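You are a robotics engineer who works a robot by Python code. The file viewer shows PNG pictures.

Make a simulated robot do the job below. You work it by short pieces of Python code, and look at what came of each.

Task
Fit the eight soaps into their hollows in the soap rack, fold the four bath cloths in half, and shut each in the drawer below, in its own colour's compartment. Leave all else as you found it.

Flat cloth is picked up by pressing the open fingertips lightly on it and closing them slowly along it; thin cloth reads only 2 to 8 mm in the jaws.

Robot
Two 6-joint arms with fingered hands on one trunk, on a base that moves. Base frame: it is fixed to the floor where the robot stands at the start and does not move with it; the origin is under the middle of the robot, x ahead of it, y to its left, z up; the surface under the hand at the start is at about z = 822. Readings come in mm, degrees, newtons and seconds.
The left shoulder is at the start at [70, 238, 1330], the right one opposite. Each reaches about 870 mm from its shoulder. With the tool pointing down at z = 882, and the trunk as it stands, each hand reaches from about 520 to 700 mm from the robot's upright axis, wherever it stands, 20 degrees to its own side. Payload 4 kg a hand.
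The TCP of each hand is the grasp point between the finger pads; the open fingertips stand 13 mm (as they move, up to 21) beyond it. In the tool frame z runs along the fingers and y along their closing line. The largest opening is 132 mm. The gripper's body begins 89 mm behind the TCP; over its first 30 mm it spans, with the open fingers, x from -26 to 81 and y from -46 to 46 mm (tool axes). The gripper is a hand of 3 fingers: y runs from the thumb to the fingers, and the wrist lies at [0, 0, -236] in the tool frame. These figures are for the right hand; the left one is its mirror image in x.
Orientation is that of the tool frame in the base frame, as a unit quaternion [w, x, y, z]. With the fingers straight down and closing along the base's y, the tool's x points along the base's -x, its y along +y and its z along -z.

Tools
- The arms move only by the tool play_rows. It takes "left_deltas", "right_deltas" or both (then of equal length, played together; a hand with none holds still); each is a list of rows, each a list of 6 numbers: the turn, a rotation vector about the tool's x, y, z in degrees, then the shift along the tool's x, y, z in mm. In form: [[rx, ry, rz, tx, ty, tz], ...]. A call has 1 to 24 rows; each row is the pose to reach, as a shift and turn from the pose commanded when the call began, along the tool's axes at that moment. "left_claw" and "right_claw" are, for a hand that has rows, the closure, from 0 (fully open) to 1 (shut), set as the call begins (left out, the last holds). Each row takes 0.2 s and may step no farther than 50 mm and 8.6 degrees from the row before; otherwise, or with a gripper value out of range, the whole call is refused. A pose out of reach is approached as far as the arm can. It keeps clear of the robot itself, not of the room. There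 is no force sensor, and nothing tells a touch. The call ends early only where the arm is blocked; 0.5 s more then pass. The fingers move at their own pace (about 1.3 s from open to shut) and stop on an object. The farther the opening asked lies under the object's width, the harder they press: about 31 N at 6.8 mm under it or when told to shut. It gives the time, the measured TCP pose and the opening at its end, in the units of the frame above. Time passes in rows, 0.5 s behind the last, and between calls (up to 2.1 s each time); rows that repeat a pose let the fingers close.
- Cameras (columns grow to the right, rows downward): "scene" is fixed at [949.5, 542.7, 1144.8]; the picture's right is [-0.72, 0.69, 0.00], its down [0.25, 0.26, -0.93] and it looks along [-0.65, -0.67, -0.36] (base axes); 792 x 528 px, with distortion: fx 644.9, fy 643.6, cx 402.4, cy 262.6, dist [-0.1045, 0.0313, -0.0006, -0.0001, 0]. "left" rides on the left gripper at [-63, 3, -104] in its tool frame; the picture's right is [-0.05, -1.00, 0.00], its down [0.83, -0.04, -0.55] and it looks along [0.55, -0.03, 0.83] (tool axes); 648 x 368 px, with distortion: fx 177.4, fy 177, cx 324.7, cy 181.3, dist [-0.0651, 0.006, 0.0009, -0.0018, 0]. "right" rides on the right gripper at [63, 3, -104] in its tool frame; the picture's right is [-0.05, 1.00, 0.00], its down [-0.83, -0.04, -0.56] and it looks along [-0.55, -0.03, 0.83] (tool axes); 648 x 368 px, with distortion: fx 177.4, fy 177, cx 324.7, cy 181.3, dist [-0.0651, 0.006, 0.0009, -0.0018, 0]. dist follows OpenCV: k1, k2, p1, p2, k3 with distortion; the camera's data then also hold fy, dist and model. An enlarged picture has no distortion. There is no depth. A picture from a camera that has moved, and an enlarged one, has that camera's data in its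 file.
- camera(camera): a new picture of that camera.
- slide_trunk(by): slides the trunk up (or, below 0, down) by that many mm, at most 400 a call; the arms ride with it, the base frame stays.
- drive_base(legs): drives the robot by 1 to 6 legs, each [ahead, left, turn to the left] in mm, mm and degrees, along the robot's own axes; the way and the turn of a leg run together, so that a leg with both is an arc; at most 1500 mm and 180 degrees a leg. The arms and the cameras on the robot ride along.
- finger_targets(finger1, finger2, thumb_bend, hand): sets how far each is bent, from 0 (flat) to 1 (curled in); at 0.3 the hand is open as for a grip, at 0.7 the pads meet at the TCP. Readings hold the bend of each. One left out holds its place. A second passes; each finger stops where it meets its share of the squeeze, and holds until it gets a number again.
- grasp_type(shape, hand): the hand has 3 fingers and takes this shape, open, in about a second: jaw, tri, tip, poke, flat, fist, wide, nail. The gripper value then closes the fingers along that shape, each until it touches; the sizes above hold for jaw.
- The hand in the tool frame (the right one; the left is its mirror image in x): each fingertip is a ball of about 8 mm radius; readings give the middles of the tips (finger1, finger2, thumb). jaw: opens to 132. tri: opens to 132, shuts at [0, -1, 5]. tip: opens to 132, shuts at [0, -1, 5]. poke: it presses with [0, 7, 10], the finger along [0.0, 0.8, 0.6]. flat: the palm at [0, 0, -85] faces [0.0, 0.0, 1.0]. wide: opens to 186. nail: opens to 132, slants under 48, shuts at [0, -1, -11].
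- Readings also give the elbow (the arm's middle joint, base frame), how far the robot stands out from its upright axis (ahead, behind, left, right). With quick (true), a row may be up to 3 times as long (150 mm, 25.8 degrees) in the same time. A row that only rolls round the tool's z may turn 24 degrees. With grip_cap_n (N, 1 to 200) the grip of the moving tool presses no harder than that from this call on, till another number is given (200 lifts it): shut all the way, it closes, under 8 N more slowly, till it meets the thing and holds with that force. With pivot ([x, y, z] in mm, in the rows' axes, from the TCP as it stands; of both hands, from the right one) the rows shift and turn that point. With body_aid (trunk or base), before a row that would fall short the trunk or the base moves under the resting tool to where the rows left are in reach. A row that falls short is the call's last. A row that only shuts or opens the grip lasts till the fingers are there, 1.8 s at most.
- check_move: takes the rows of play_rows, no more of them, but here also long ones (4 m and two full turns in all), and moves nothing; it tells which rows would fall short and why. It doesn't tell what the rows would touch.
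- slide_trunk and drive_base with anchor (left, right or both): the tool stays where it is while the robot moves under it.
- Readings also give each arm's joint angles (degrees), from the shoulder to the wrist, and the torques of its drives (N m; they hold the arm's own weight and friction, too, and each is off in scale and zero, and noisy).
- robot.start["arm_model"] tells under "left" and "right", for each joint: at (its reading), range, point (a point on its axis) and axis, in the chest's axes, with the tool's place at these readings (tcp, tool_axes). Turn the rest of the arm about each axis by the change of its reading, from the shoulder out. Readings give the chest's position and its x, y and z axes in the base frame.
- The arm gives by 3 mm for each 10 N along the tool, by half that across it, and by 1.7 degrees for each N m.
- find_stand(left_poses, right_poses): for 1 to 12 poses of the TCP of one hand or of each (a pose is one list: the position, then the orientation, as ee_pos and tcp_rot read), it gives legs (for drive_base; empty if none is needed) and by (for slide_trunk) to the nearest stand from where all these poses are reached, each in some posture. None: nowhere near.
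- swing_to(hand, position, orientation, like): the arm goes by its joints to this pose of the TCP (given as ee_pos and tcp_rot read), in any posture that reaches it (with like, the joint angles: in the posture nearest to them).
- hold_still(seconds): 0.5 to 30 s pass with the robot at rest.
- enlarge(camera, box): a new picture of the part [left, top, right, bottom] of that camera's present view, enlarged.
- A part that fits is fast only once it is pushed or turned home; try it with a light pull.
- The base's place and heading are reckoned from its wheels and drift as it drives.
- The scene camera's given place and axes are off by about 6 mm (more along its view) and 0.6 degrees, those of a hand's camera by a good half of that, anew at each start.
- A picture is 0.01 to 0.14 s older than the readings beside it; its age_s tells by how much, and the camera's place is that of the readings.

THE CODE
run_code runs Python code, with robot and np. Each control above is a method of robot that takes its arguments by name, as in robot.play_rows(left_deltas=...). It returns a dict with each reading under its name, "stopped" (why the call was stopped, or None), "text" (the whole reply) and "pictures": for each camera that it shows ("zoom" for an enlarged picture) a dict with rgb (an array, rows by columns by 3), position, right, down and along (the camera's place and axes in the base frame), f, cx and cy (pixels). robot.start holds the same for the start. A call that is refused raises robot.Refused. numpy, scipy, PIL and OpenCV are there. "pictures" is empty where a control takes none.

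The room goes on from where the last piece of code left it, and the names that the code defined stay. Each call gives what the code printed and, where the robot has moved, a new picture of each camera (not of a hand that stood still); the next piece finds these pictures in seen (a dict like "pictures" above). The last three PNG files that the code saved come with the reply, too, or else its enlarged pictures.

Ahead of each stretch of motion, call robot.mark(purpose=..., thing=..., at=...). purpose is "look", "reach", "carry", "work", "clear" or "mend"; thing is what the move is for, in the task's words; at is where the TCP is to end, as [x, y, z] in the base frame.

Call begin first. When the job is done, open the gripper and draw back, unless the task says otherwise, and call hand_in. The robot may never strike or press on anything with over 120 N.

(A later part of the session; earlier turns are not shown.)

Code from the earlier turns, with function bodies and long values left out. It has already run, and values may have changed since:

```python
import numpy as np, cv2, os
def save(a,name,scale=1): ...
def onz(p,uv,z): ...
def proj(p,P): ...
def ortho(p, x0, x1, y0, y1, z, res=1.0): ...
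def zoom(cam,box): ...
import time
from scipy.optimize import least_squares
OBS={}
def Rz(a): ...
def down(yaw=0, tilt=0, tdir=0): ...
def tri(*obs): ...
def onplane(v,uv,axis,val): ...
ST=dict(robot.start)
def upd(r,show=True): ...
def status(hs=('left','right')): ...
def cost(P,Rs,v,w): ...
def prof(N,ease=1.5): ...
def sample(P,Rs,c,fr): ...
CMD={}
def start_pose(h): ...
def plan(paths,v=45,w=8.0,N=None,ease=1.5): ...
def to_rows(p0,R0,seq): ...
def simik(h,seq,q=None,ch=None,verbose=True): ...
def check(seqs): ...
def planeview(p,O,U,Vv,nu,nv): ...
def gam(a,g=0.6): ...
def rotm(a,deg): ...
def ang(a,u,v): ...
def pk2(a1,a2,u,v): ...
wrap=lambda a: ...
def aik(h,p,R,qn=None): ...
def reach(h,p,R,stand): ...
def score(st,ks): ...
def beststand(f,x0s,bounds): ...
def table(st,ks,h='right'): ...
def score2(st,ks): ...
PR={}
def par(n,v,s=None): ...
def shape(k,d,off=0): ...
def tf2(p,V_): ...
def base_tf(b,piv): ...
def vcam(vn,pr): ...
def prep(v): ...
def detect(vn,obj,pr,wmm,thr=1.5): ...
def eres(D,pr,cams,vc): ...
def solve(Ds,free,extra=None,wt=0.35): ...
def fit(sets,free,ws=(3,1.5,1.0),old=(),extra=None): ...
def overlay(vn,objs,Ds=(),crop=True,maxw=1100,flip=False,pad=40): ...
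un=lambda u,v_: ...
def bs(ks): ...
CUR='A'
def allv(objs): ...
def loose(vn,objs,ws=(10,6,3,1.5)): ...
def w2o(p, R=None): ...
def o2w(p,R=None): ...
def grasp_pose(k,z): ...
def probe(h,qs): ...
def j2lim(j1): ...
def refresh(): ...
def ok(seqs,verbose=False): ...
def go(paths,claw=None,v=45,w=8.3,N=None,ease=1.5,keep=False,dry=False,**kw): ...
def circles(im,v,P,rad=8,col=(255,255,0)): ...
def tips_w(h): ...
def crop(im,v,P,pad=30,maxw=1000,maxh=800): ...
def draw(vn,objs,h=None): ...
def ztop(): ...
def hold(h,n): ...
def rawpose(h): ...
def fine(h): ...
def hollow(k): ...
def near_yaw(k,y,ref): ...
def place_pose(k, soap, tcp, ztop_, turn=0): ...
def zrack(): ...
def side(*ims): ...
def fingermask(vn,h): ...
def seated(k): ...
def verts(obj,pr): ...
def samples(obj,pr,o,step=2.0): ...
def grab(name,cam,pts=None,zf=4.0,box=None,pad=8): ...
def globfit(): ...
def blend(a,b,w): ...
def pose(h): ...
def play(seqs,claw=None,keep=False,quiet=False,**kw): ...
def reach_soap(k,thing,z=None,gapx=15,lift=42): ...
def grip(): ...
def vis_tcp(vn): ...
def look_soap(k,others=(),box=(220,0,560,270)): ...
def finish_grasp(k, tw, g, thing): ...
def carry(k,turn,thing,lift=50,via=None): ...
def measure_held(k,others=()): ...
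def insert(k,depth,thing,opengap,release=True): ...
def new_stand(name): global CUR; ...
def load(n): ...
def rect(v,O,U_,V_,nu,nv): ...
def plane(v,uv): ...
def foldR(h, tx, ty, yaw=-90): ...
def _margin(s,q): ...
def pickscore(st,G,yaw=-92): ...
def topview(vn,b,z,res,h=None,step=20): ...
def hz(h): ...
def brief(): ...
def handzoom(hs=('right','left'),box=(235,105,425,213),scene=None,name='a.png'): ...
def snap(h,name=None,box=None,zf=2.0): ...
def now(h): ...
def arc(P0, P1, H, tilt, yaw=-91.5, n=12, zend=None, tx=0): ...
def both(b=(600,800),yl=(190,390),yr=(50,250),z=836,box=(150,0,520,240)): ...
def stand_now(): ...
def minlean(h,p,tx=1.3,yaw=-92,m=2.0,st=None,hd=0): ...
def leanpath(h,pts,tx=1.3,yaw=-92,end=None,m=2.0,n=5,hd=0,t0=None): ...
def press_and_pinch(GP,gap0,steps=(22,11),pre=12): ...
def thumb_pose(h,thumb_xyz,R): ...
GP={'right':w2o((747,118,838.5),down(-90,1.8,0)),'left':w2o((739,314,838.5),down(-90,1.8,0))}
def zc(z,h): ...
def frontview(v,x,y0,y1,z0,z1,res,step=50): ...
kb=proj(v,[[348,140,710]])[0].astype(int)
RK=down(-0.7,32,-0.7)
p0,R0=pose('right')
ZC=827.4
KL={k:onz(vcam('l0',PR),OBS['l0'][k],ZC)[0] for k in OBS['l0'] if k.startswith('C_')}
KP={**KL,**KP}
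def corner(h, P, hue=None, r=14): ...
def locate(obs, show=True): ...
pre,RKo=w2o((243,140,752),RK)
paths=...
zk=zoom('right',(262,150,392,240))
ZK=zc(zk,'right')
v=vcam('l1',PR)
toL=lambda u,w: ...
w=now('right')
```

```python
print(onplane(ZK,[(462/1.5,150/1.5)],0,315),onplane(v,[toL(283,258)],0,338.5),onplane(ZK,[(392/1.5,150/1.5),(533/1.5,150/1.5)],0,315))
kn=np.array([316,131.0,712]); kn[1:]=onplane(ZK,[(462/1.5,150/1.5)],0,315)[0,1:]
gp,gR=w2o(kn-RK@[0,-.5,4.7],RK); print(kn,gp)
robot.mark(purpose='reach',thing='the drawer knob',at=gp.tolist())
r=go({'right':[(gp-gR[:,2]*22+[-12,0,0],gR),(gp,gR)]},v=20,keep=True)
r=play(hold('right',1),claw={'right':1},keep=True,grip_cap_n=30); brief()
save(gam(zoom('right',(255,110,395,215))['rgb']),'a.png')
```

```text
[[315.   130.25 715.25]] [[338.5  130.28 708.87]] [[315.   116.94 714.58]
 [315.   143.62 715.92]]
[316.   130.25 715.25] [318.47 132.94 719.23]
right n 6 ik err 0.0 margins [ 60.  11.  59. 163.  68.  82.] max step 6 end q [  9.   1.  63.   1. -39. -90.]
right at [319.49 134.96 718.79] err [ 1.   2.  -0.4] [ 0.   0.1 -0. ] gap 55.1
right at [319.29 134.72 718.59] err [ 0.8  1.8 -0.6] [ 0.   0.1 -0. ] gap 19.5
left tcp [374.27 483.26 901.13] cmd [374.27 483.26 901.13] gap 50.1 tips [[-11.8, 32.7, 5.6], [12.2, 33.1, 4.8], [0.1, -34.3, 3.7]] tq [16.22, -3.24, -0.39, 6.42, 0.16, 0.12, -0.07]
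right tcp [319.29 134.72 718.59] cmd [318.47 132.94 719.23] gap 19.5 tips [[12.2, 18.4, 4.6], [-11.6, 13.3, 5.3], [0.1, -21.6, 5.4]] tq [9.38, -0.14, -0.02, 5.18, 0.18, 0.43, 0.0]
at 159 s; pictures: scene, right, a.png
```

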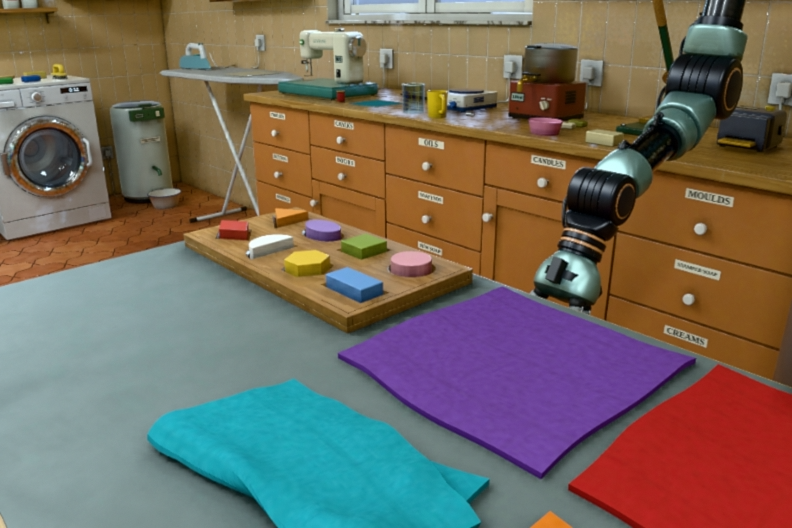

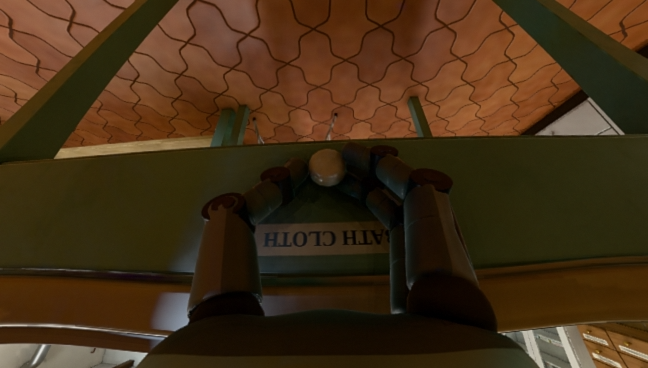

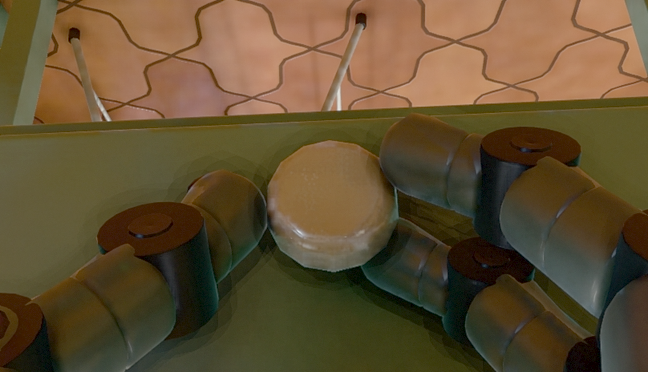

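```python
DD=Rz(-0.65-PR['st_'+CUR][2])@np.array([-1.,0,0]); K0=gp.copy()
robot.mark(purpose='work',thing='the drawer',at=(K0+DD*200).tolist())
r=go({'right':[(K0+DD*200,gR)]},v=22,ease=3,keep=True); brief()
_=robot.camera(camera='left'); save(_['pictures']['left']['rgb'],'a.png',1.5)
```

```text
right n 13 ik err 0.0 margins [ 39.  12.  48. 163.  73.  82.] max step 4 end q [-27.   1.  96.   0. -37. -89.]
right at [122.73 133.27 720.97] err [ 4.3 -0.6  1.7] [-0.1 -0.3 -0.1] gap 15.3
left tcp [374.3  482.72 899.53] cmd [374.3  482.72 899.53] gap 50.1 tips [[-11.8, 32.7, 5.6], [12.2, 33.1, 4.8], [0.1, -34.3, 3.7]] tq [16.24, -3.34, -0.47, 6.65, 0.11, 0.07, -0.07]
right tcp [122.73 133.27 720.97] cmd [118.47 133.9  719.23] gap 15.3 tips [[12.7, 12.1, 3.7], [-12.1, 12.1, 5.8], [-0.1, -17.0, 3.6]] tq [-4.99, -1.63, 0.17, 2.43, 0.55, -0.81, -0.07]
at 162 s; pictures: scene, right, a.png
```

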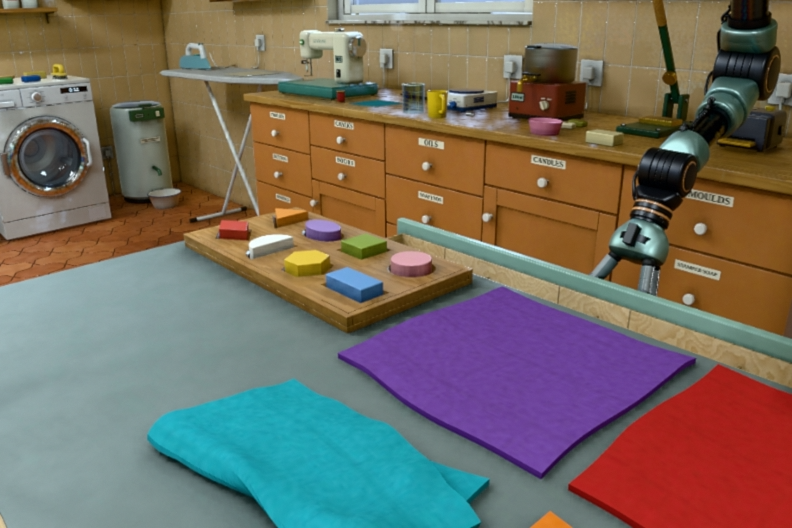

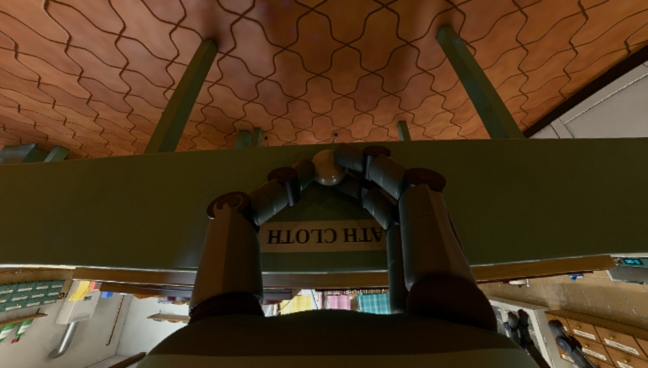

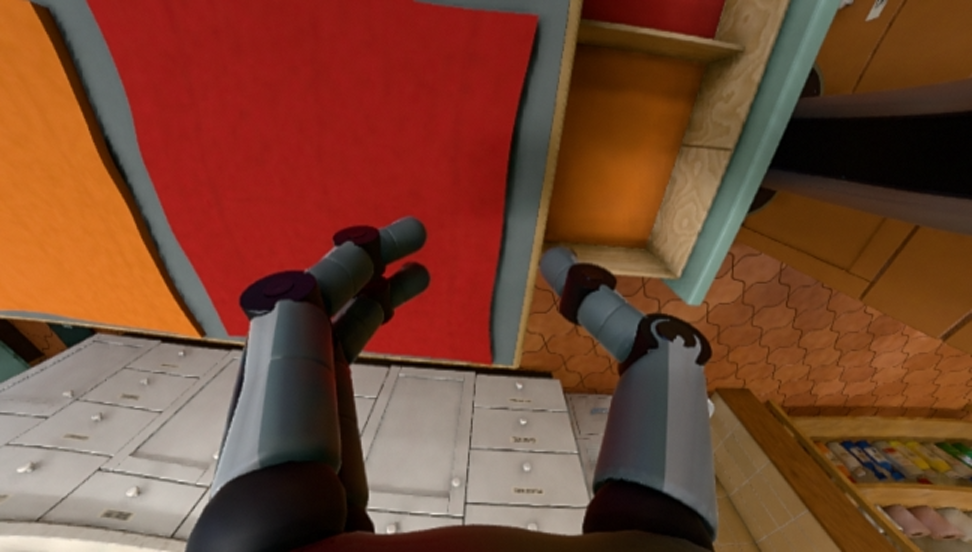

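```python
n=snap('left',box=(340,0,600,230),zf=3.0); v=vcam(n,PR); w=now('left')
for nm,uv in[('orange floor, front-left',(652/1.5,250/1.5)),('orange floor, front-right',(703/1.5,62/1.5)),('box top front-left',(683/1.5,277/1.5)),('divider top front',(742/1.5,50/1.5))]:
    print(nm,[onplane(w,[uv],0,x)[0].round(0) for x in(160,165,170,175)])
save(side(topview(n,(100,420,250,600),690,.6,None,50),topview(n,(100,420,250,600),760,.6,None,50)),'a.png')
save(zoom('scene',(380,200,660,387))['rgb'],'b.png')
```

```text
orange floor, front-left [array([160., 544., 694.]), array([165., 541., 701.]), array([170., 538., 708.]), array([175., 536., 716.])]
orange floor, front-right [array([160., 340., 677.]), array([165., 342., 684.]), array([170., 344., 692.]), array([175., 346., 700.])]
box top front-left [array([160., 547., 760.]), array([165., 544., 766.]), array([170., 541., 772.]), array([175., 538., 777.])]
divider top front [array([160., 340., 727.]), array([165., 342., 734.]), array([170., 344., 740.]), array([175., 346., 747.])]
at 162 s; pictures: a.png, b.png
```

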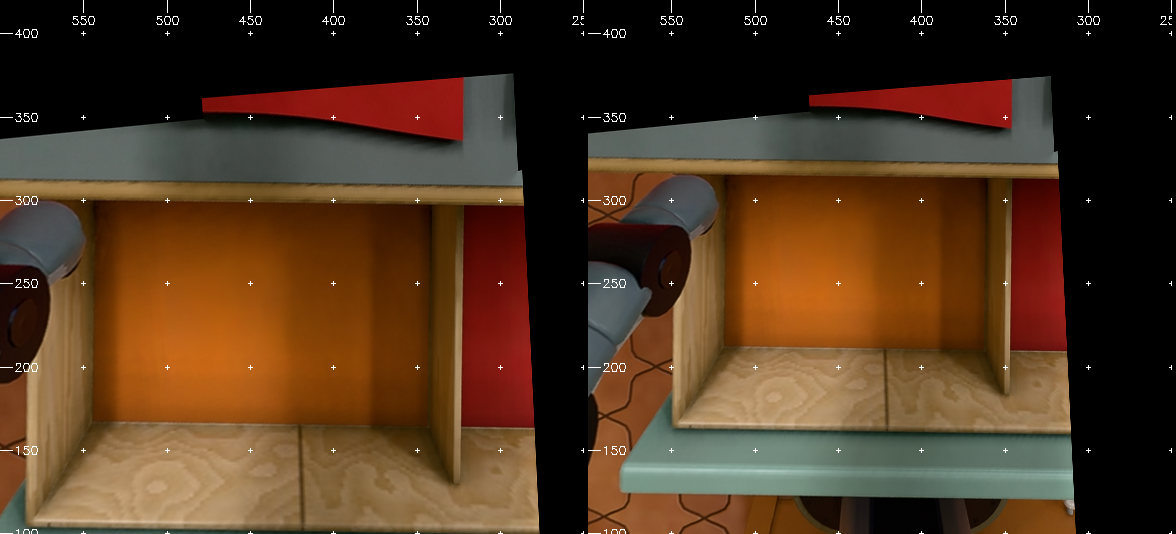

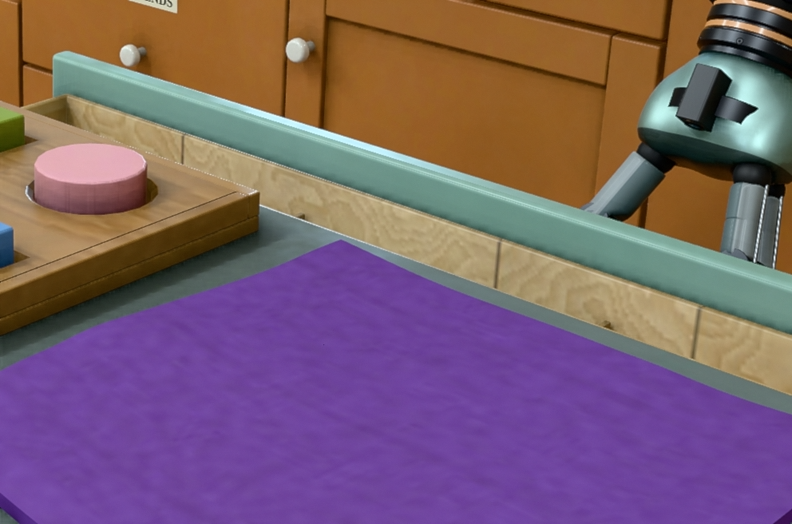

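```python
robot.mark(purpose='work',thing='the drawer',at=(K0+DD*335).tolist())
r=go({'right':[(K0+DD*335,gR)]},v=12,ease=2,keep=True); brief()
_=robot.camera(camera='left'); save(_['pictures']['left']['rgb'],'a.png',1.5)
```

```text
right n 14 ik err 0.0 margins [ 19.  11.  41. 163.  78.  83.] max step 2 end q [-47.   1. 103.  -0. -24. -88.]
right at [-10.15 135.03 721.05] err [6.4 0.5 1.8] [ 0.  -0.3 -0. ] gap 15.7
left tcp [374.35 482.86 899.48] cmd [374.35 482.86 899.48] gap 50.1 tips [[-11.8, 32.7, 5.6], [12.2, 33.1, 4.8], [0.1, -34.3, 3.7]] tq [15.98, -3.29, 0.04, 6.64, 0.08, 0.04, -0.05]
right tcp [-10.15 135.03 721.05] cmd [-16.52 134.56 719.23] gap 15.7 tips [[12.7, 12.1, 3.7], [-12.1, 12.1, 5.8], [-0.1, -17.0, 3.6]] tq [-10.21, -0.93, 0.32, 1.93, 0.48, -0.9, 0.0]
at 165 s; pictures: scene, right, a.png
```

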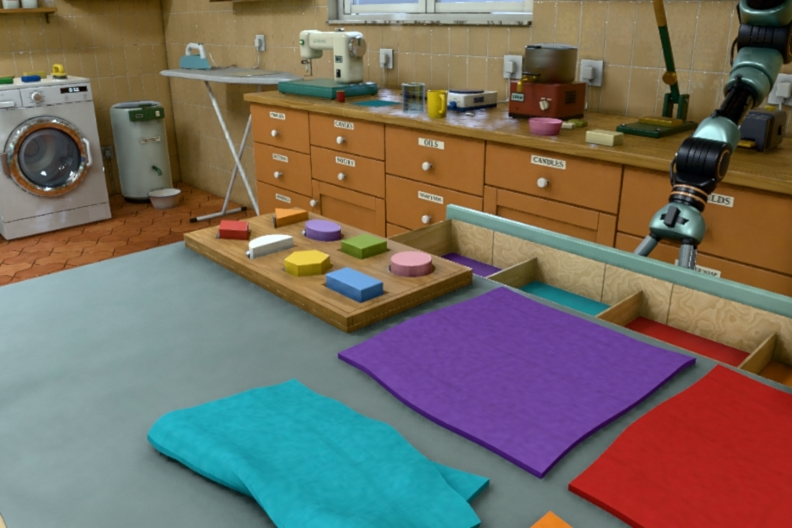

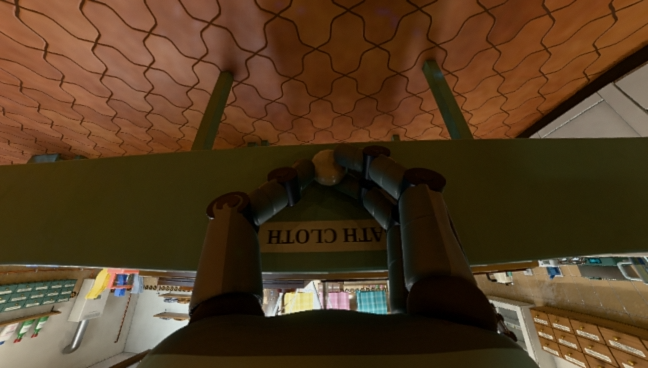

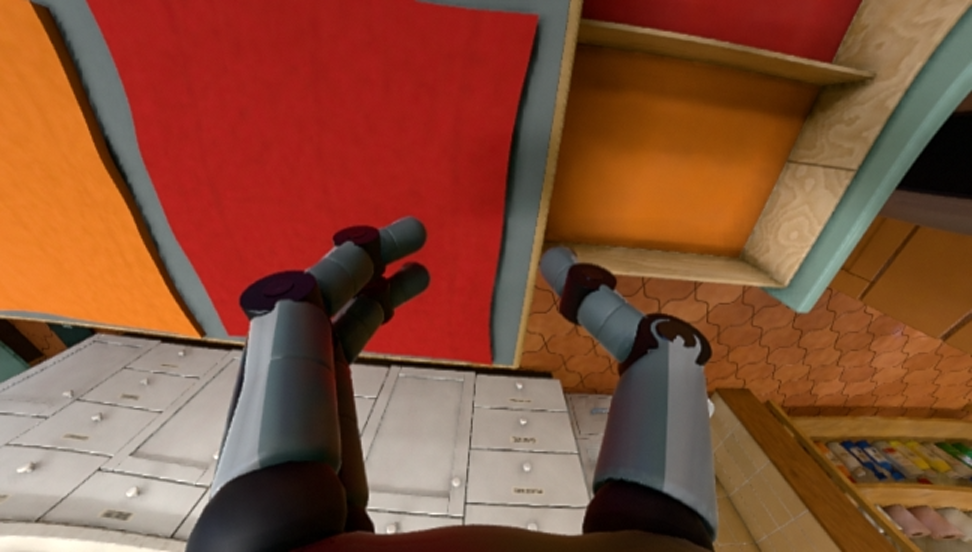

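```python
robot.mark(purpose='work',thing='the drawer',at=(K0+DD*372).tolist())
r=go({'right':[(K0+DD*372,gR)]},v=7,ease=1,keep=True); brief()
_=robot.camera(camera='left'); save(_['pictures']['left']['rgb'],'a.png',1.5)
```

```text
right n 7 ik err 0.0 margins [ 14.  13.  41. 163.  91.  84.] max step 1 end q [-52.   1. 103.  -1. -19. -87.]
right at [-48.05 134.47 721.47] err [ 5.5 -0.3  2.2] [ 0.  -0.3 -0. ] gap 15.6
left tcp [374.3  482.71 899.48] cmd [374.3  482.71 899.48] gap 50.1 tips [[-11.8, 32.7, 5.6], [12.2, 33.1, 4.8], [0.1, -34.3, 3.7]] tq [16.27, -2.81, 0.05, 6.07, 0.09, 0.09, -0.08]
right tcp [-48.05 134.47 721.47] cmd [-53.52 134.73 719.23] gap 15.6 tips [[12.7, 12.1, 3.7], [-11.7, 11.8, 4.7], [-0.1, -17.0, 3.6]] tq [-11.11, -0.75, -0.04, 1.24, 0.39, -0.93, -0.06]
at 167 s; pictures: scene, right, a.png
```

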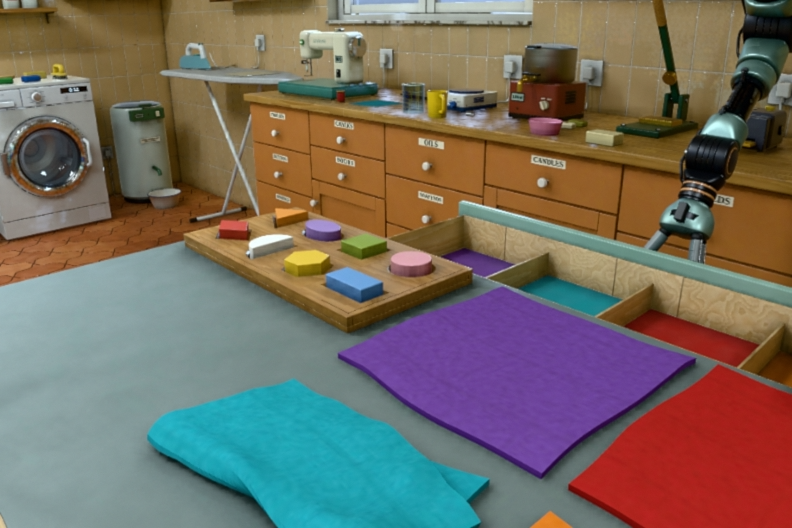

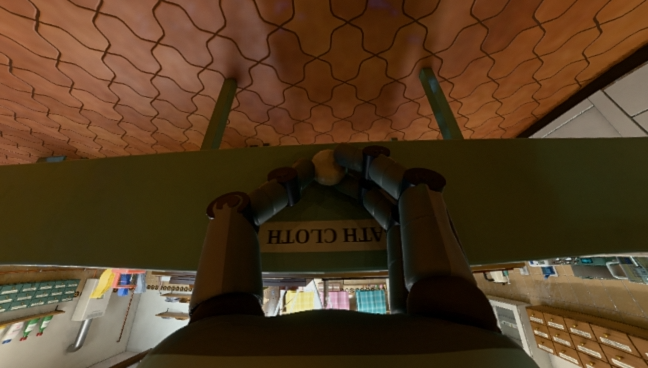

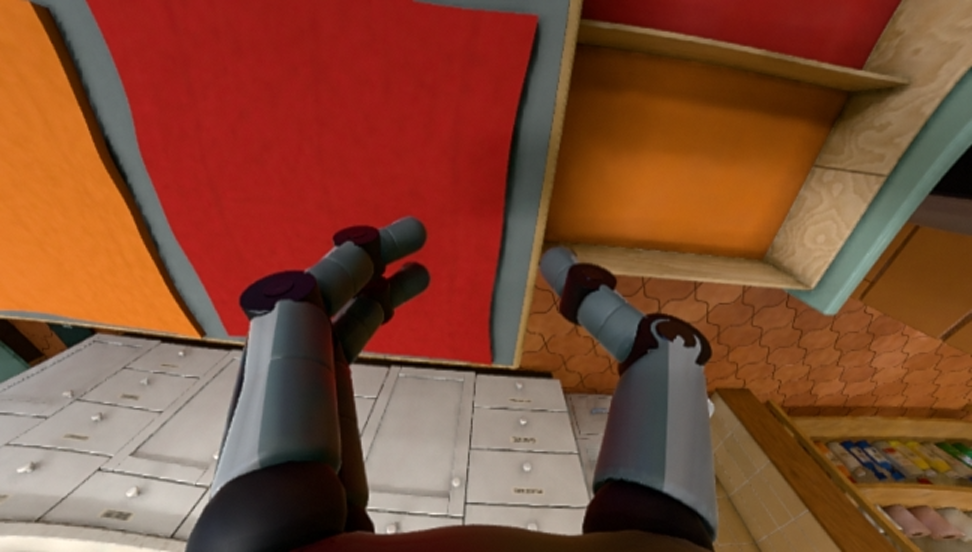

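```python
grab('sD','scene',box=(380,190,792,410),zf=4.0); nD=snap('left',box=(370,0,640,220),zf=3.0)
s=now('scene'); w=now('left')
print('divider o/r top front',tri((s,(783,324)),(w,(905/1.5,80/1.5))))
for nm,uv in [('div r/t top',(652,285)),('div t/p top',(548,253)),('side wall top',(463,216)),('panel top',(464,202)),('purple floor corner',(464,249)),('teal floor corner',(548,276)),('red floor corner',(652,310))]:
    print(nm,[onplane(s,[uv],0,x)[0].round(0) for x in(-12,-6,0)])
v=vcam('sD',PR); save(frontview(v,-6,-320,380,660,810,.7),'a.png')
save(side(topview(nD,(-60,380,280,600),690,.6,None,50),topview(nD,(-60,380,280,600),738,.6,None,50)),'b.png')
```

```text
divider o/r top front (array([  2.71, 344.35, 738.36]), [0.7, 0.7])
div r/t top [array([-12., 136., 732.]), array([ -6., 138., 734.]), array([  0., 141., 737.])]
div t/p top [array([-12., -69., 734.]), array([ -6., -65., 737.]), array([  0., -62., 739.])]
side wall top [array([ -12., -277.,  760.]), array([  -6., -272.,  762.]), array([  -0., -267.,  764.])]
panel top [array([ -12., -276.,  790.]), array([  -6., -271.,  792.]), array([  -0., -266.,  794.])]
purple floor corner [array([ -12., -272.,  690.]), array([  -6., -267.,  692.]), array([   0., -262.,  695.])]
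teal floor corner [array([-12., -65., 689.]), array([ -6., -61., 692.]), array([ -0., -58., 695.])]
red floor corner [array([-12., 142., 689.]), array([ -6., 145., 691.]), array([  0., 147., 694.])]
at 167 s; pictures: a.png, b.png
```

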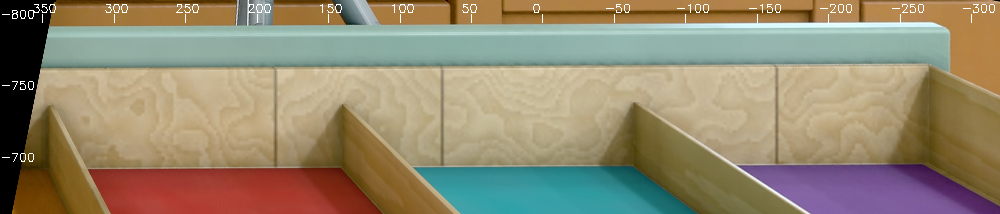

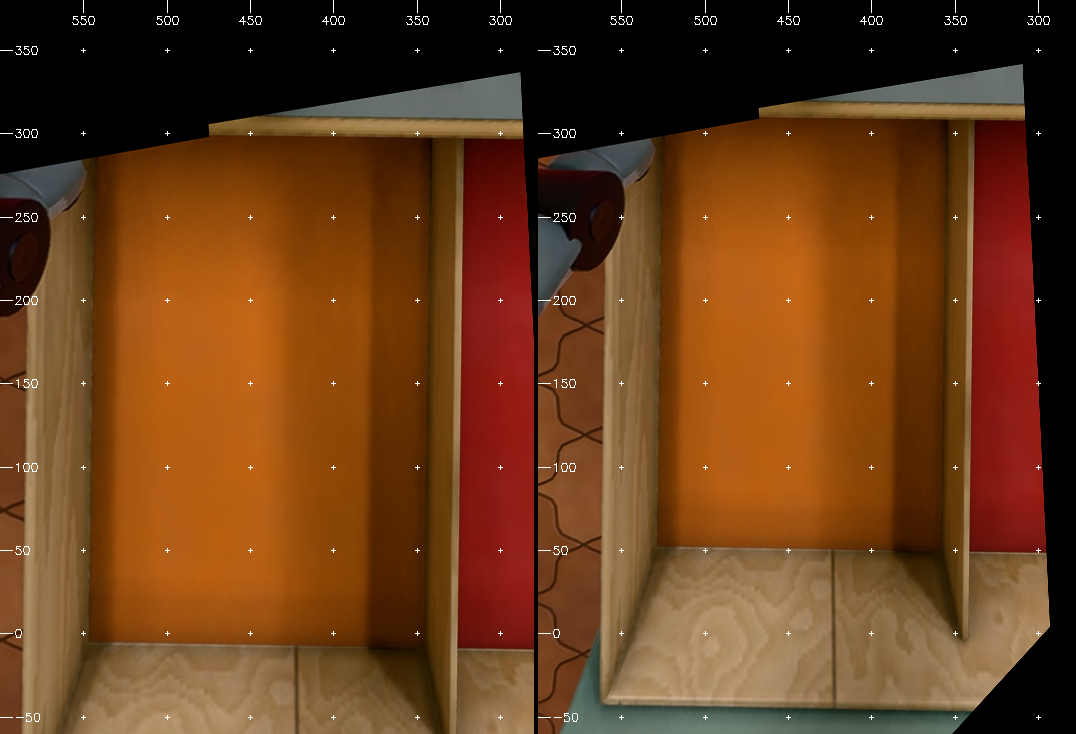

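```python
ZF=693.; XC=158.
COMP=dict(orange=(543,343),red=(339,139),teal=(135,-64),purple=(-68,-271))   # y of left and right wall at x=158
def handpts(h,gap=6):
    g=gap/2+8; P=[]
    for sx,sg in((12,1),(-12,1),(0,-1)):
        ch=[((sx,sg*g,4.5),8.5),((sx,sg*(g+14),-12),12),((sx,sg*(44+g*.25),-39),13),((sx,sg*33,-92),13)]
        for (a,ra),(b,rb) in zip(ch[:-1],ch[1:]):
            for s in np.linspace(0,1,4): P.append([*(np.array(a)*(1-s)+np.array(b)*s),ra*(1-s)+rb*s])
    m=1 if h=='right' else -1
    P+=[[0,0,-132,52],[0,22,-108,26],[0,-22,-108,26],[63*m,3,-112,26],[-58*m,0,-125,22],[0,0,-175,46],[0,0,-236,64]]
    return np.array(P,float)
def boxes(D=True):
    B=[((333,-347,784),(912,628,823)),((345,-330,680),(900,600,790))]
    if D: B+=[((-27,-285,680),(-7,563,794)),((-8,-280,680),(-2,555,765)),((-8,544,680),(345,555,765)),((-8,-281,680),(345,-270,765)),((-8,-280,670),(345,555,ZF))]+[((-8,y-4,680),(345,y+3,739)) for y in(341,137,-66)]
    return np.array(B,float)
BX=boxes()
def clear(h,p,R,gap=6,B=None):
    B=BX if B is None else B; H=handpts(h,gap); P=np.array(p)+H[:,:3]@R.T
    d=np.linalg.norm(np.maximum(np.maximum(B[None,:,0]-P[:,None],P[:,None]-B[None,:,1]),0),axis=2)-H[:,3:4]
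    return d.min()
def baseclear(st,D=True):
    x,y,hd=st[:3]; R=Rz(hd)[:2,:2]
    def rrect(x0,x1,w,r):
        o=[]
        for cx,cy,a0 in((x1-r,w-r,0),(x0+r,w-r,90),(x0+r,-w+r,180),(x1-r,-w+r,270)):
            o+=[(cx+r*np.cos(a),cy+r*np.sin(a)) for a in np.radians(a0+np.linspace(0,90,5))]
        o=np.array(o); return np.concatenate([o+(np.roll(o,-1,0)-o)*s for s in np.linspace(0,1,8,endpoint=False)])@R.T+[x,y]
    def dist(P,B):
        B=np.array(B,float); lo=B[None,:,0]-P[:,None]; hi=P[:,None]-B[None,:,1]; q=np.maximum(lo,hi); return (np.linalg.norm(np.maximum(q,0),axis=2)+np.minimum(q.max(2),0)).min()
    legs=[((348,565),(398,612)),((340,-348),(392,-300)),((855,560),(905,610)),((-2000,-2000),(-545,830)),((-2000,1470),(2000,2000))]
    hi=[((331,-347),(912,628)),((-2000,-2000),(-530,830))]+([((-27,-285),(345,563)),((-58,116),(-20,146))] if D else [((302,116),(340,146))])
    return dist(rrect(-237,237,228,50),legs),dist(rrect(-215,-50,125,25),hi)
LAY=[(15,862),(25,815),(55,775),(100,735),(130,719)]
def laypts(k,half=98):
    y0=COMP[k][0]; return {h:[np.array([XC+s*half,y0-u,z]) for u,z in LAY] for h,s in(('left',1),('right',-1))}
def layR(h,tx,ty): return Rz(-90)@foldR(h,tx,ty,-90)
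def bestR(h,p,st,tx0=8,m=2.0,gap=6):
    best=None
    for tx in(tx0,tx0-8,tx0+8,tx0-16,tx0+16,tx0-24,tx0+24):
        if best and abs(tx-tx0)*.7>best[0]: continue
        for ty in(0,-4,4,-8,8,12,-12,16,20,24,28,32,36):
            c=np.hypot((tx-tx0)*.7,ty)
            if best and c>=best[0]: continue
            R=layR(h,tx,ty)
            if reach(h,p,R,st)[1]>m and clear(h,p,R,gap)>4: best=(c,tx,ty)
    return best
def layscore(k,st,show=False):
    L=laypts(k); tot=0
    for h in L:
        o=[bestR(h,L[h][i],st,gap=(26 if i==4 else 6)) for i in(0,2,4)]
        if show: print(h,[b and b[1:] for b in o])
        tot+=sum((b[0] if b else 100)*w for b,w in zip(o,(.4,.7,1)))
    return tot
t=time.time(); res_=[]
for hd in(-45,-55,-65):
    for x in(-190,-150,-110):
        for y in range(150,400,30):
            st=(x,y,hd,-70); bc=baseclear(st)
            if min(bc)<20: continue
            res_.append((layscore('purple',st),st,np.round(bc)))
res_.sort(key=lambda t:t[0]); print(time.time()-t)
for r_ in res_[:4]: print(r_); layscore('purple',r_[1],True)
```

```text
24.92464280128479
(np.float64(79.76896491985515), (-150, 390, -65, -70), array([105.,  39.]))
left [(8, 0), (8, 0), (24, -8)]
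right [None, (-16, 16), (0, 8)]
(np.float64(87.98629634764875), (-190, 330, -55, -70), array([53., 99.]))
left [(8, 4), (8, 0), (24, -8)]
right [None, (-16, 28), (0, -8)]
(np.float64(90.98366341166361), (-190, 300, -55, -70), array([53., 99.]))
left [(8, 4), (8, 4), (16, -4)]
right [None, (-16, 36), (-8, -4)]
(np.float64(91.10543603675536), (-150, 360, -65, -70), array([105.,  39.]))
left [(8, 0), (8, 0), (16, -4)]
right [None, (-16, 36), (-8, 12)]
at 167 s; pictures: none, as the robot has not moved
```

```python
def bestR(h,p,st,tx0=8,m=2.0,gap=6,Rf=layR):
    C_=sorted([(np.hypot((tx-tx0)*.5,ty),tx,ty) for tx in range(-16,46,4) for ty in range(-12,38,3)])
    for c,tx,ty in C_:
        R=Rf(h,tx,ty)
        if reach(h,p,R,st)[1]>m and clear(h,p,R,gap)>5: return (c,tx,ty)
def search(k,xs,ys,hds,Ts,top=3):
    out=[]
    for T in Ts:
      for hd in hds:
        for x in xs:
            for y in ys:
                st=(x,y,hd,T); bc=baseclear(st)
                if min(bc)<22: continue
                out.append((layscore(k,st),st,np.round(bc)))
    out.sort(key=lambda t:t[0])
    for r_ in out[:top]: print(k,r_); layscore(k,r_[1],True)
t=time.time()
search('purple',(50,90),(545,560),(-82,-87),(-70,-110))
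search('teal',(50,90),(570,600,630),(-80,-85),(-70,-110))
search('red',(110,135,158),(800,830,860),(-86,-90),(-70,-110),2)
search('orange',(150,),(1000,1025),(-90,),(-70,-110),2); print(time.time()-t)
```

```text
purple (np.float64(202.4), (90, 545, -87, -110), array([31., 27.]))
left [(8, 0), (8, 0), None]
right [(-4, 0), (8, 0), None]
purple (np.float64(202.8422205101856), (50, 560, -82, -110), array([69., 36.]))
left [(8, 0), (12, 0), None]
right [(4, 3), (8, 0), None]
purple (np.float64(203.0), (90, 560, -87, -110), array([30., 42.]))
left [(8, 0), (8, 0), None]
right [(0, 0), (12, 0), None]
teal (np.float64(32.45189673376709), (90, 630, -85, -70), array([ 24., 108.]))
left [(4, 18), (-8, 3), (8, 0)]
right [(-4, 27), (-12, 6), (8, 0)]
teal (np.float64(35.972034238965875), (50, 630, -80, -70), array([ 57., 103.]))
left [(8, 18), (-4, 6), (12, -3)]
right [(-4, 27), (-12, 6), (8, 0)]
teal (np.float64(38.308123117977246), (50, 630, -85, -70), array([ 63., 110.]))
left [(8, 9), (4, 3), (8, 0)]
right [(-12, 33), (-16, 6), (8, 9)]
red (np.float64(31.120499583689273), (110, 860, -86, -110), array([ 38., 313.]))
left [(8, 21), (-4, 6), (8, 0)]
right [(8, 27), (-8, 3), (8, 0)]
red (np.float64(31.203957308986944), (135, 860, -86, -110), array([ 28., 305.]))
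left [(8, 27), (-12, 3), (8, 0)]
right [(8, 21), (-4, 3), (8, 0)]
orange (np.float64(43.15481815828254), (150, 1025, -90, -70), array([177., 454.]))
left [(8, 27), (-16, 6), (4, 0)]
right [(8, 27), (-12, 6), (4, 0)]
orange (np.float64(48.45555859476019), (150, 1025, -90, -110), array([177., 454.]))
left [(8, 27), (-16, 6), (0, 0)]
right [(8, 30), (-16, 3), (4, 3)]
50.875489234924316
at 167 s; pictures: none, as the robot has not moved
```

```python
for T in(-50,-80,-110):
    print('T',T)
    for x in(610,620,630,640,650):
        print('  ',x,[[round(float(reach(h,(x,y,z),foldR(h,1.5,0,-90),(0,0,0,T))[1]),1) for z in(836,872,930,985)] for h,y in(('right',-92),('left',105))])
```

```text
T -50
   610 [[1.7, 1.2, 0.7, -1.9], [-0.2, -0.7, -0.6, -2.5]]
   620 [[2.9, 2.2, 1.8, -0.4], [1.2, 0.8, 0.9, -1.0]]
   630 [[4.0, 3.3, 2.9, 1.2], [2.8, 2.3, 2.0, 0.7]]
   640 [[5.2, 4.5, 4.0, 3.1], [4.0, 3.4, 3.0, 2.5]]
   650 [[6.7, 5.8, 5.4, 5.1], [5.4, 4.6, 4.3, 4.5]]
T -80
   610 [[1.2, 0.8, 0.7, -5.5], [-0.7, -0.8, -0.1, -6.1]]
   620 [[2.3, 1.9, 1.8, -4.0], [0.8, 0.7, 1.0, -4.5]]
   630 [[3.4, 3.0, 2.9, -2.3], [2.4, 2.1, 2.0, -2.8]]
   640 [[4.6, 4.1, 4.2, -0.4], [3.5, 3.1, 3.2, -1.0]]
   650 [[5.9, 5.4, 5.6, 1.6], [4.7, 4.3, 4.5, 1.0]]
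T -110
   610 [[0.9, 0.7, -2.6, -8.8], [-0.8, -0.6, -3.1, -9.4]]
   620 [[2.0, 1.8, -1.0, -7.2], [0.7, 0.9, -1.6, -7.8]]
   630 [[3.1, 2.9, 0.6, -5.5], [2.1, 2.0, 0.1, -6.0]]
   640 [[4.2, 4.0, 2.5, -3.6], [3.2, 3.0, 1.9, -4.2]]
   650 [[5.5, 5.4, 4.5, -1.5], [4.4, 4.3, 3.9, -2.1]]
at 167 s; pictures: none, as the robot has not moved
```

```python
def base_w():
    b=ST['robot x, y, heading']; p=o2w([b[0],b[1],0]); return np.array([p[0],p[1],b[2]+PR['st_'+CUR][2]])
NS=[0]
def drive_to(*pts):
    cur=base_w(); legs=[]
    for q in pts:
        q=np.array(q,float); d=(Rz(-cur[2])@np.r_[q[:2]-cur[:2],0])[:2]; a=wrap(q[2]-cur[2])
        if abs(a)>1e-3:   # the way is run along the turning robot's own axes
            t=np.radians(a); M=np.array([[np.sin(t),-(1-np.cos(t))],[1-np.cos(t),np.sin(t)]])/t; d=np.linalg.solve(M,d)
        legs.append([round(float(d[0]),1),round(float(d[1]),1),round(float(a),2)]); cur=q
    print('legs',legs); r=upd(robot.drive_base(legs=legs)); CMD.clear(); print('base now',base_w(),'aim',cur)
    NS[0]+=1; new_stand('S%d'%NS[0]); return r
def rel2o(p,R=None):
    b=ST['robot x, y, heading']; Rb=Rz(b[2]); q=Rb@np.array(p,float)+[b[0],b[1],0]
    return q if R is None else (q,Rb@R)
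r=play(hold('right',1),claw={'right':1-42/132},keep=True) if False else None
p0,R0=start_pose('right'); dz=95
hr=rel2o((636,-94,872+dz),foldR('right',1.5,0,-91)); hl=rel2o((640,104,872+dz),foldR('left',1.5,0,-91))
robot.mark(purpose='clear',thing='the drawer knob',at=(p0+[-22,0,110]).tolist())
paths={'right':[(p0-R0[:,2]*12+[2,0,0],R0),(p0-R0[:,2]*45,R0),(p0+[-22,0,125],down(-15,22,0)),(rel2o((330,-232,900)),down(-55,16,0)),(rel2o((510,-185,945)),down(-85,8,0)),(rel2o((600,-125,962)),down(-90,3,0)),hr],
       'left':[(rel2o((632,112,925)),foldR('left',1.5,3,-90)),hl]}
pl=go(paths,dry=True,v=42)
print([round(clear('right',*o2w(p,R),gap=42)) for p,R in pl['right']])
```

```text
right n 18 ik err 0.0 margins [  1.  -0.   6. 151.   7.  85.] max step 14 end q [ 49. -15.  50. -11. -98.  11.]
left n 18 ik err 0.0 margins [107.   3.  47. 155.  17. 164.] max step 1 end q [ 49. -14.  50.  -9. -98.   8.]
right hand would fall short: row 14, 15, 16, 17, 18 (row 14: the arm would meet the robot's body; short by 39.0 mm and 4.0 degrees; another posture of the arm reaches the last pose; with body_aid the robot looks for a place from which the rows are in reach)
left fingertips at the last pose, as now bent (base frame): [[429.0, 476.0, 964.0], [429.0, 500.0, 964.0], [362.0, 489.0, 963.0]]
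right fingertips at the last pose, as now bent (base frame): [[406.0, 302.0, 964.0], [405.0, 278.0, 963.0], [376.0, 291.0, 964.0]]
Traceback (most recent call last):
  File "code103", line 23, in <module>
    pl=go(paths,dry=True,v=42)
  File "code30", line 15, in go
    if not ok(pl): raise RuntimeError('path not in reach')
                   ^^^^^^^^^^^^^^^^^^^^^^^^^^^^^^^^^^^^^^^
RuntimeError: path not in reach
at 167 s; pictures: scene
```

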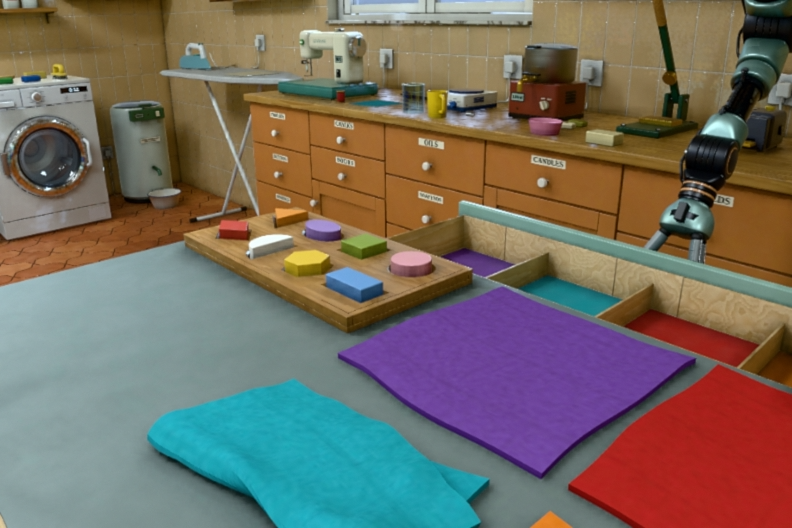

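```python
paths['right']=[(p0-R0[:,2]*10+[4,0,0],R0),(p0+[-10,0,40],R0),(p0+[-6,0,112],down(-15,22,0)),(rel2o((340,-236,895)),down(-55,16,0)),(rel2o((510,-205,940)),down(-85,8,0)),(rel2o((605,-135,962)),down(-90,2,0)),hr]
pl=go(paths,dry=True,v=42,ease=2.5)
cl=[round(clear('right',*o2w(p,R),gap=42)) for p,R in pl['right']]; print(cl); assert min(cl)>-1
pl={h:[start_pose(h)]+pl[h] for h in pl}
r=play(pl,claw={'right':1-42/132,'left':1-42/132}); assert not r['stopped']
robot.mark(purpose='reach',thing='purple bath cloth',at=[478,114,872])
drive_to((-157,207,-0.5)); r=upd(robot.slide_trunk(by=-dz)); CMD.clear(); status()
```

```text
right n 19 ik err 0.0 margins [  5.   2.   9. 153.   7.  85.] max step 12 end q [ 49. -15.  50. -11. -98.  11.]
left n 19 ik err 0.0 margins [107.   3.  47. 155.  17. 164.] max step 1 end q [ 49. -14.  50.  -9. -98.   8.]
[12, 19, 16, 24, 35, 41, 54, 75, 101, 130, 155, 135, 119, 113, 117, 122, 127, 129, 130]
right at [394.65 289.76 967.71] err [0.5 0.2 0.7] [-0.  0. -0.] gap 42.0
left at [395.88 488.71 967.56] err [-0.6  1.1  0.6] [-0.2 -0.1  0.1] gap 43.0
legs [[89.5, -172.2, -0.63]]
base now [-158.25  209.21   -0.27] aim [-157.   207.    -0.5]
left [485.25 314.55 874.16] yaw -90.7 z [ 0.03  0.   -1.  ] gap 43.0 q [ 47.7 -14.5  52.9 -10.2 -99.7   8. ]
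right [481.36 117.4  873.46] yaw -90.8 z [ 0.02  0.   -1.  ] gap 42.0 q [ 47.4 -15.6  53.  -11.  -99.6  10.4]
t 176.9 base [-153.9, 208.3, 0.1] chest z 1264.7
at 177 s; pictures: scene, right, left
```

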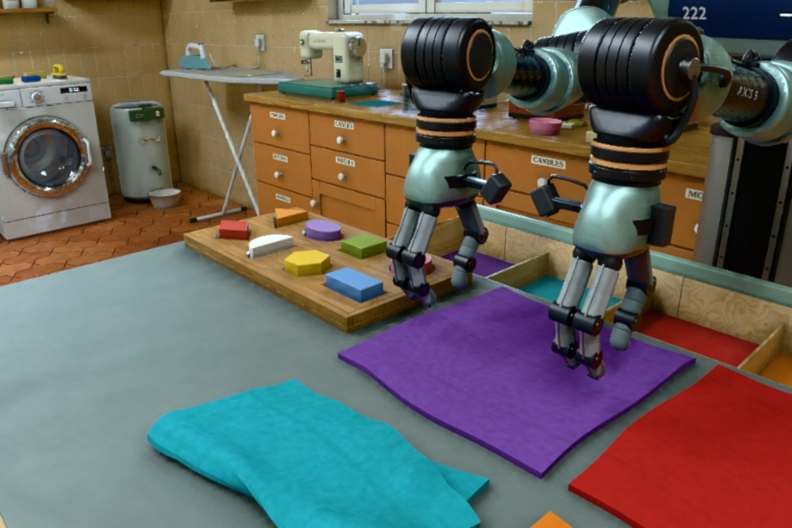

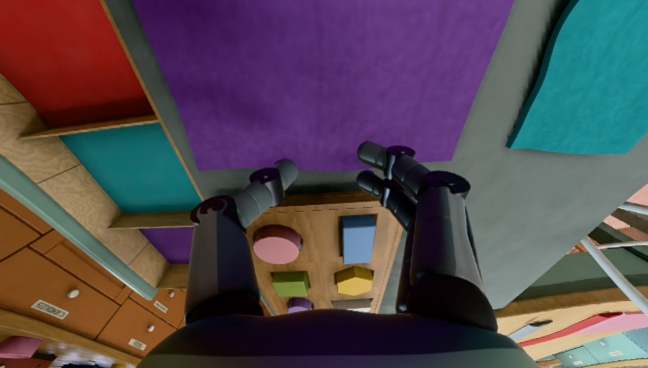

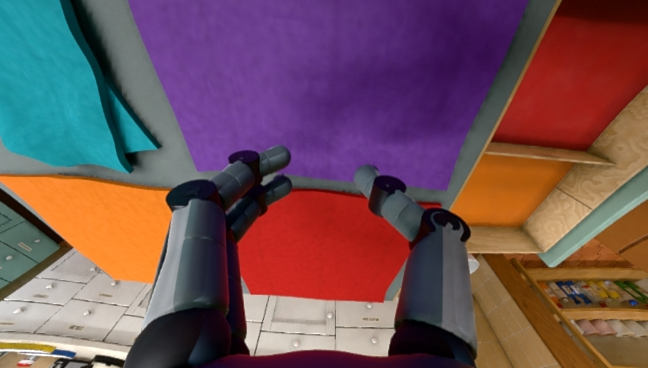

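```python
locate([('right',(198,170),KP['C_p_nr']),('right',(452,160),KP['C_p_fr']),('left',(195,170),KP['C_p_fl']),('left',(447,189),KP['C_p_nl'])])
nl,nr=both(b=(330,630),yl=(210,380),yr=(50,220),z=ZC,box=(110,0,540,220))
```

```text
drift [-2.63  1.33 -0.5 ] res [-0.6  0.6  1.2  0.7  1.1 -1.1 -1.8 -0.2]
[[506.87 124.52 869.76]
 [506.85 100.51 868.96]
 [448.04 114.33 868.42]] [[511.38 297.79 870.52]
 [513.21 321.85 869.97]
 [453.46 310.62 869.03]]
at 177 s; pictures: a.png
```

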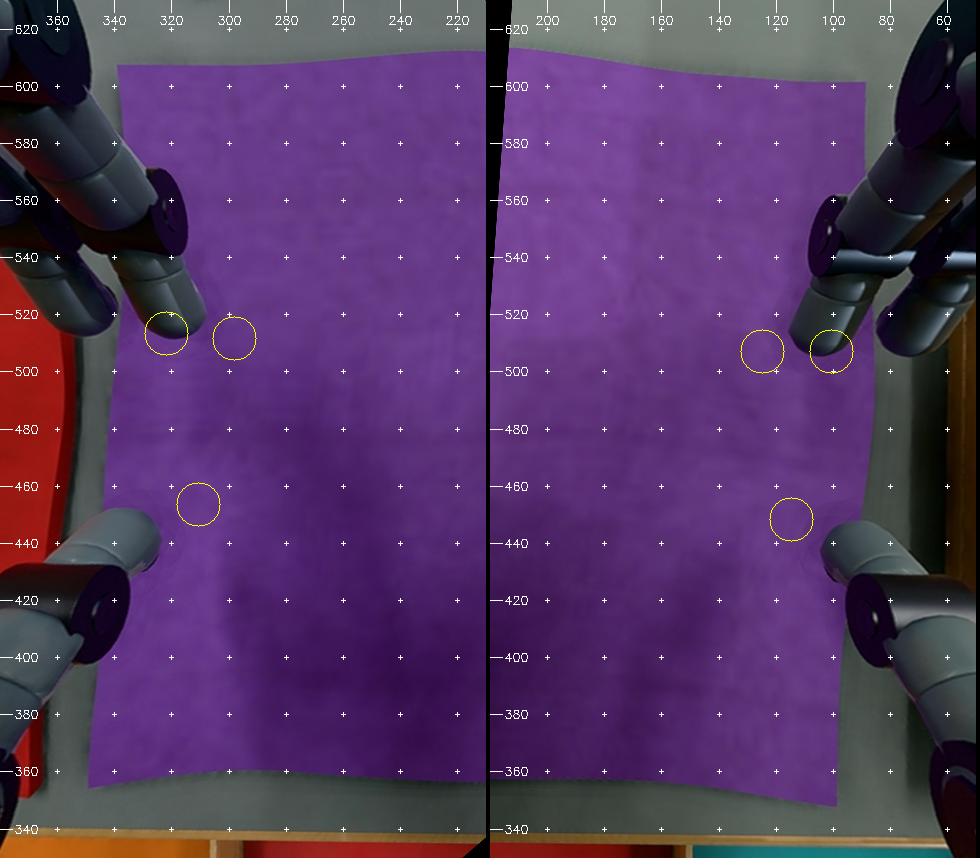

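```python
def pinch(GW,thing,hd=0,gap0=42,steps=(29,16),z=836.0,cap=22,tx=1.5):
    global GP
    GP={h:w2o((*GW[h],z),Rz(hd)@foldR(h,tx,0,-90)) for h in GW}
    robot.mark(purpose='reach',thing=thing,at=GP['right'][0].tolist())
    r=go({h:[(GP[h][0]+[0,0,13],GP[h][1]),GP[h]] for h in GP},v=12,keep=True,claw={h:1-gap0/132 for h in GP})
    robot.mark(purpose='work',thing=thing,at=GP['right'][0].tolist()); ims=[]
    for gp in (*steps,0):
        r=play({h:[GP[h]] for h in GP},claw={h:1-gp/132 for h in GP},keep=True,grip_cap_n=cap,quiet=True); print(gp,ST['time_s'],ST['left_fingertips'],ST['right_fingertips'])
        ims.append(side(*[cv2.resize(zoom(h,(235,105,425,213))['rgb'],None,fx=.7,fy=.7,interpolation=cv2.INTER_AREA) for h in('right','left')]))
    brief(); save(np.concatenate(ims),'a.png')
pinch({'right':(476.5,115),'left':(483.5,311)},'purple bath cloth',hd=-2)
```

```text
right n 5 ik err 0.0 margins [113.   4.  44. 153.  17. 160.] max step 2 end q [ 47. -15.  46. -11. -93.  12.]
left n 5 ik err 0.0 margins [114.   4.  43. 154.  17. 164.] max step 2 end q [ 48. -14.  45.  -9. -92.   8.]
right at [480.84 118.88 839.45] err [ 0.9 -0.3  3.5] [-0.1  0.1  0.2] gap 42.6
left at [483.97 316.06 838.12] err [-1.2  0.8  2.1] [ 0.  -0.2  0. ] gap 43.4
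29 178.9 [[-11.7, 27.0, 5.4], [11.8, 25.6, 4.3], [-0.8, -29.8, 3.8]] [[12.2, 26.5, 4.9], [-11.7, 26.1, 4.9], [0.5, -30.0, 4.3]]
16 180.1 [[-12.0, 11.6, 3.5], [11.6, 11.8, 4.5], [-0.3, -9.4, 0.6]] [[12.3, 11.5, 3.2], [-11.7, 11.5, 3.1], [0.1, -9.3, 0.2]]
0 180.9 [[-12.4, 10.9, 4.3], [11.8, 10.8, 4.3], [0.4, -7.5, 0.9]] [[11.8, 10.3, 3.7], [-12.1, 9.7, 4.1], [-0.1, -7.7, 0.9]]
left tcp [485.98 316.08 837.35] cmd [485.21 315.27 836.  ] gap 11.1 tips [[-12.4, 10.9, 4.3], [11.8, 10.8, 4.3], [0.4, -7.5, 0.9]] tq [12.83, -3.1, -0.41, 4.37, 0.08, -0.6, -0.06]
right tcp [482.09 118.95 837.56] cmd [479.93 119.22 836.  ] gap 11.2 tips [[11.8, 10.3, 3.7], [-12.1, 9.7, 4.1], [-0.1, -7.7, 0.9]] tq [13.69, -2.66, 0.07, 3.67, 0.22, -0.25, 0.07]
at 181 s; pictures: scene, right, left, a.png
```

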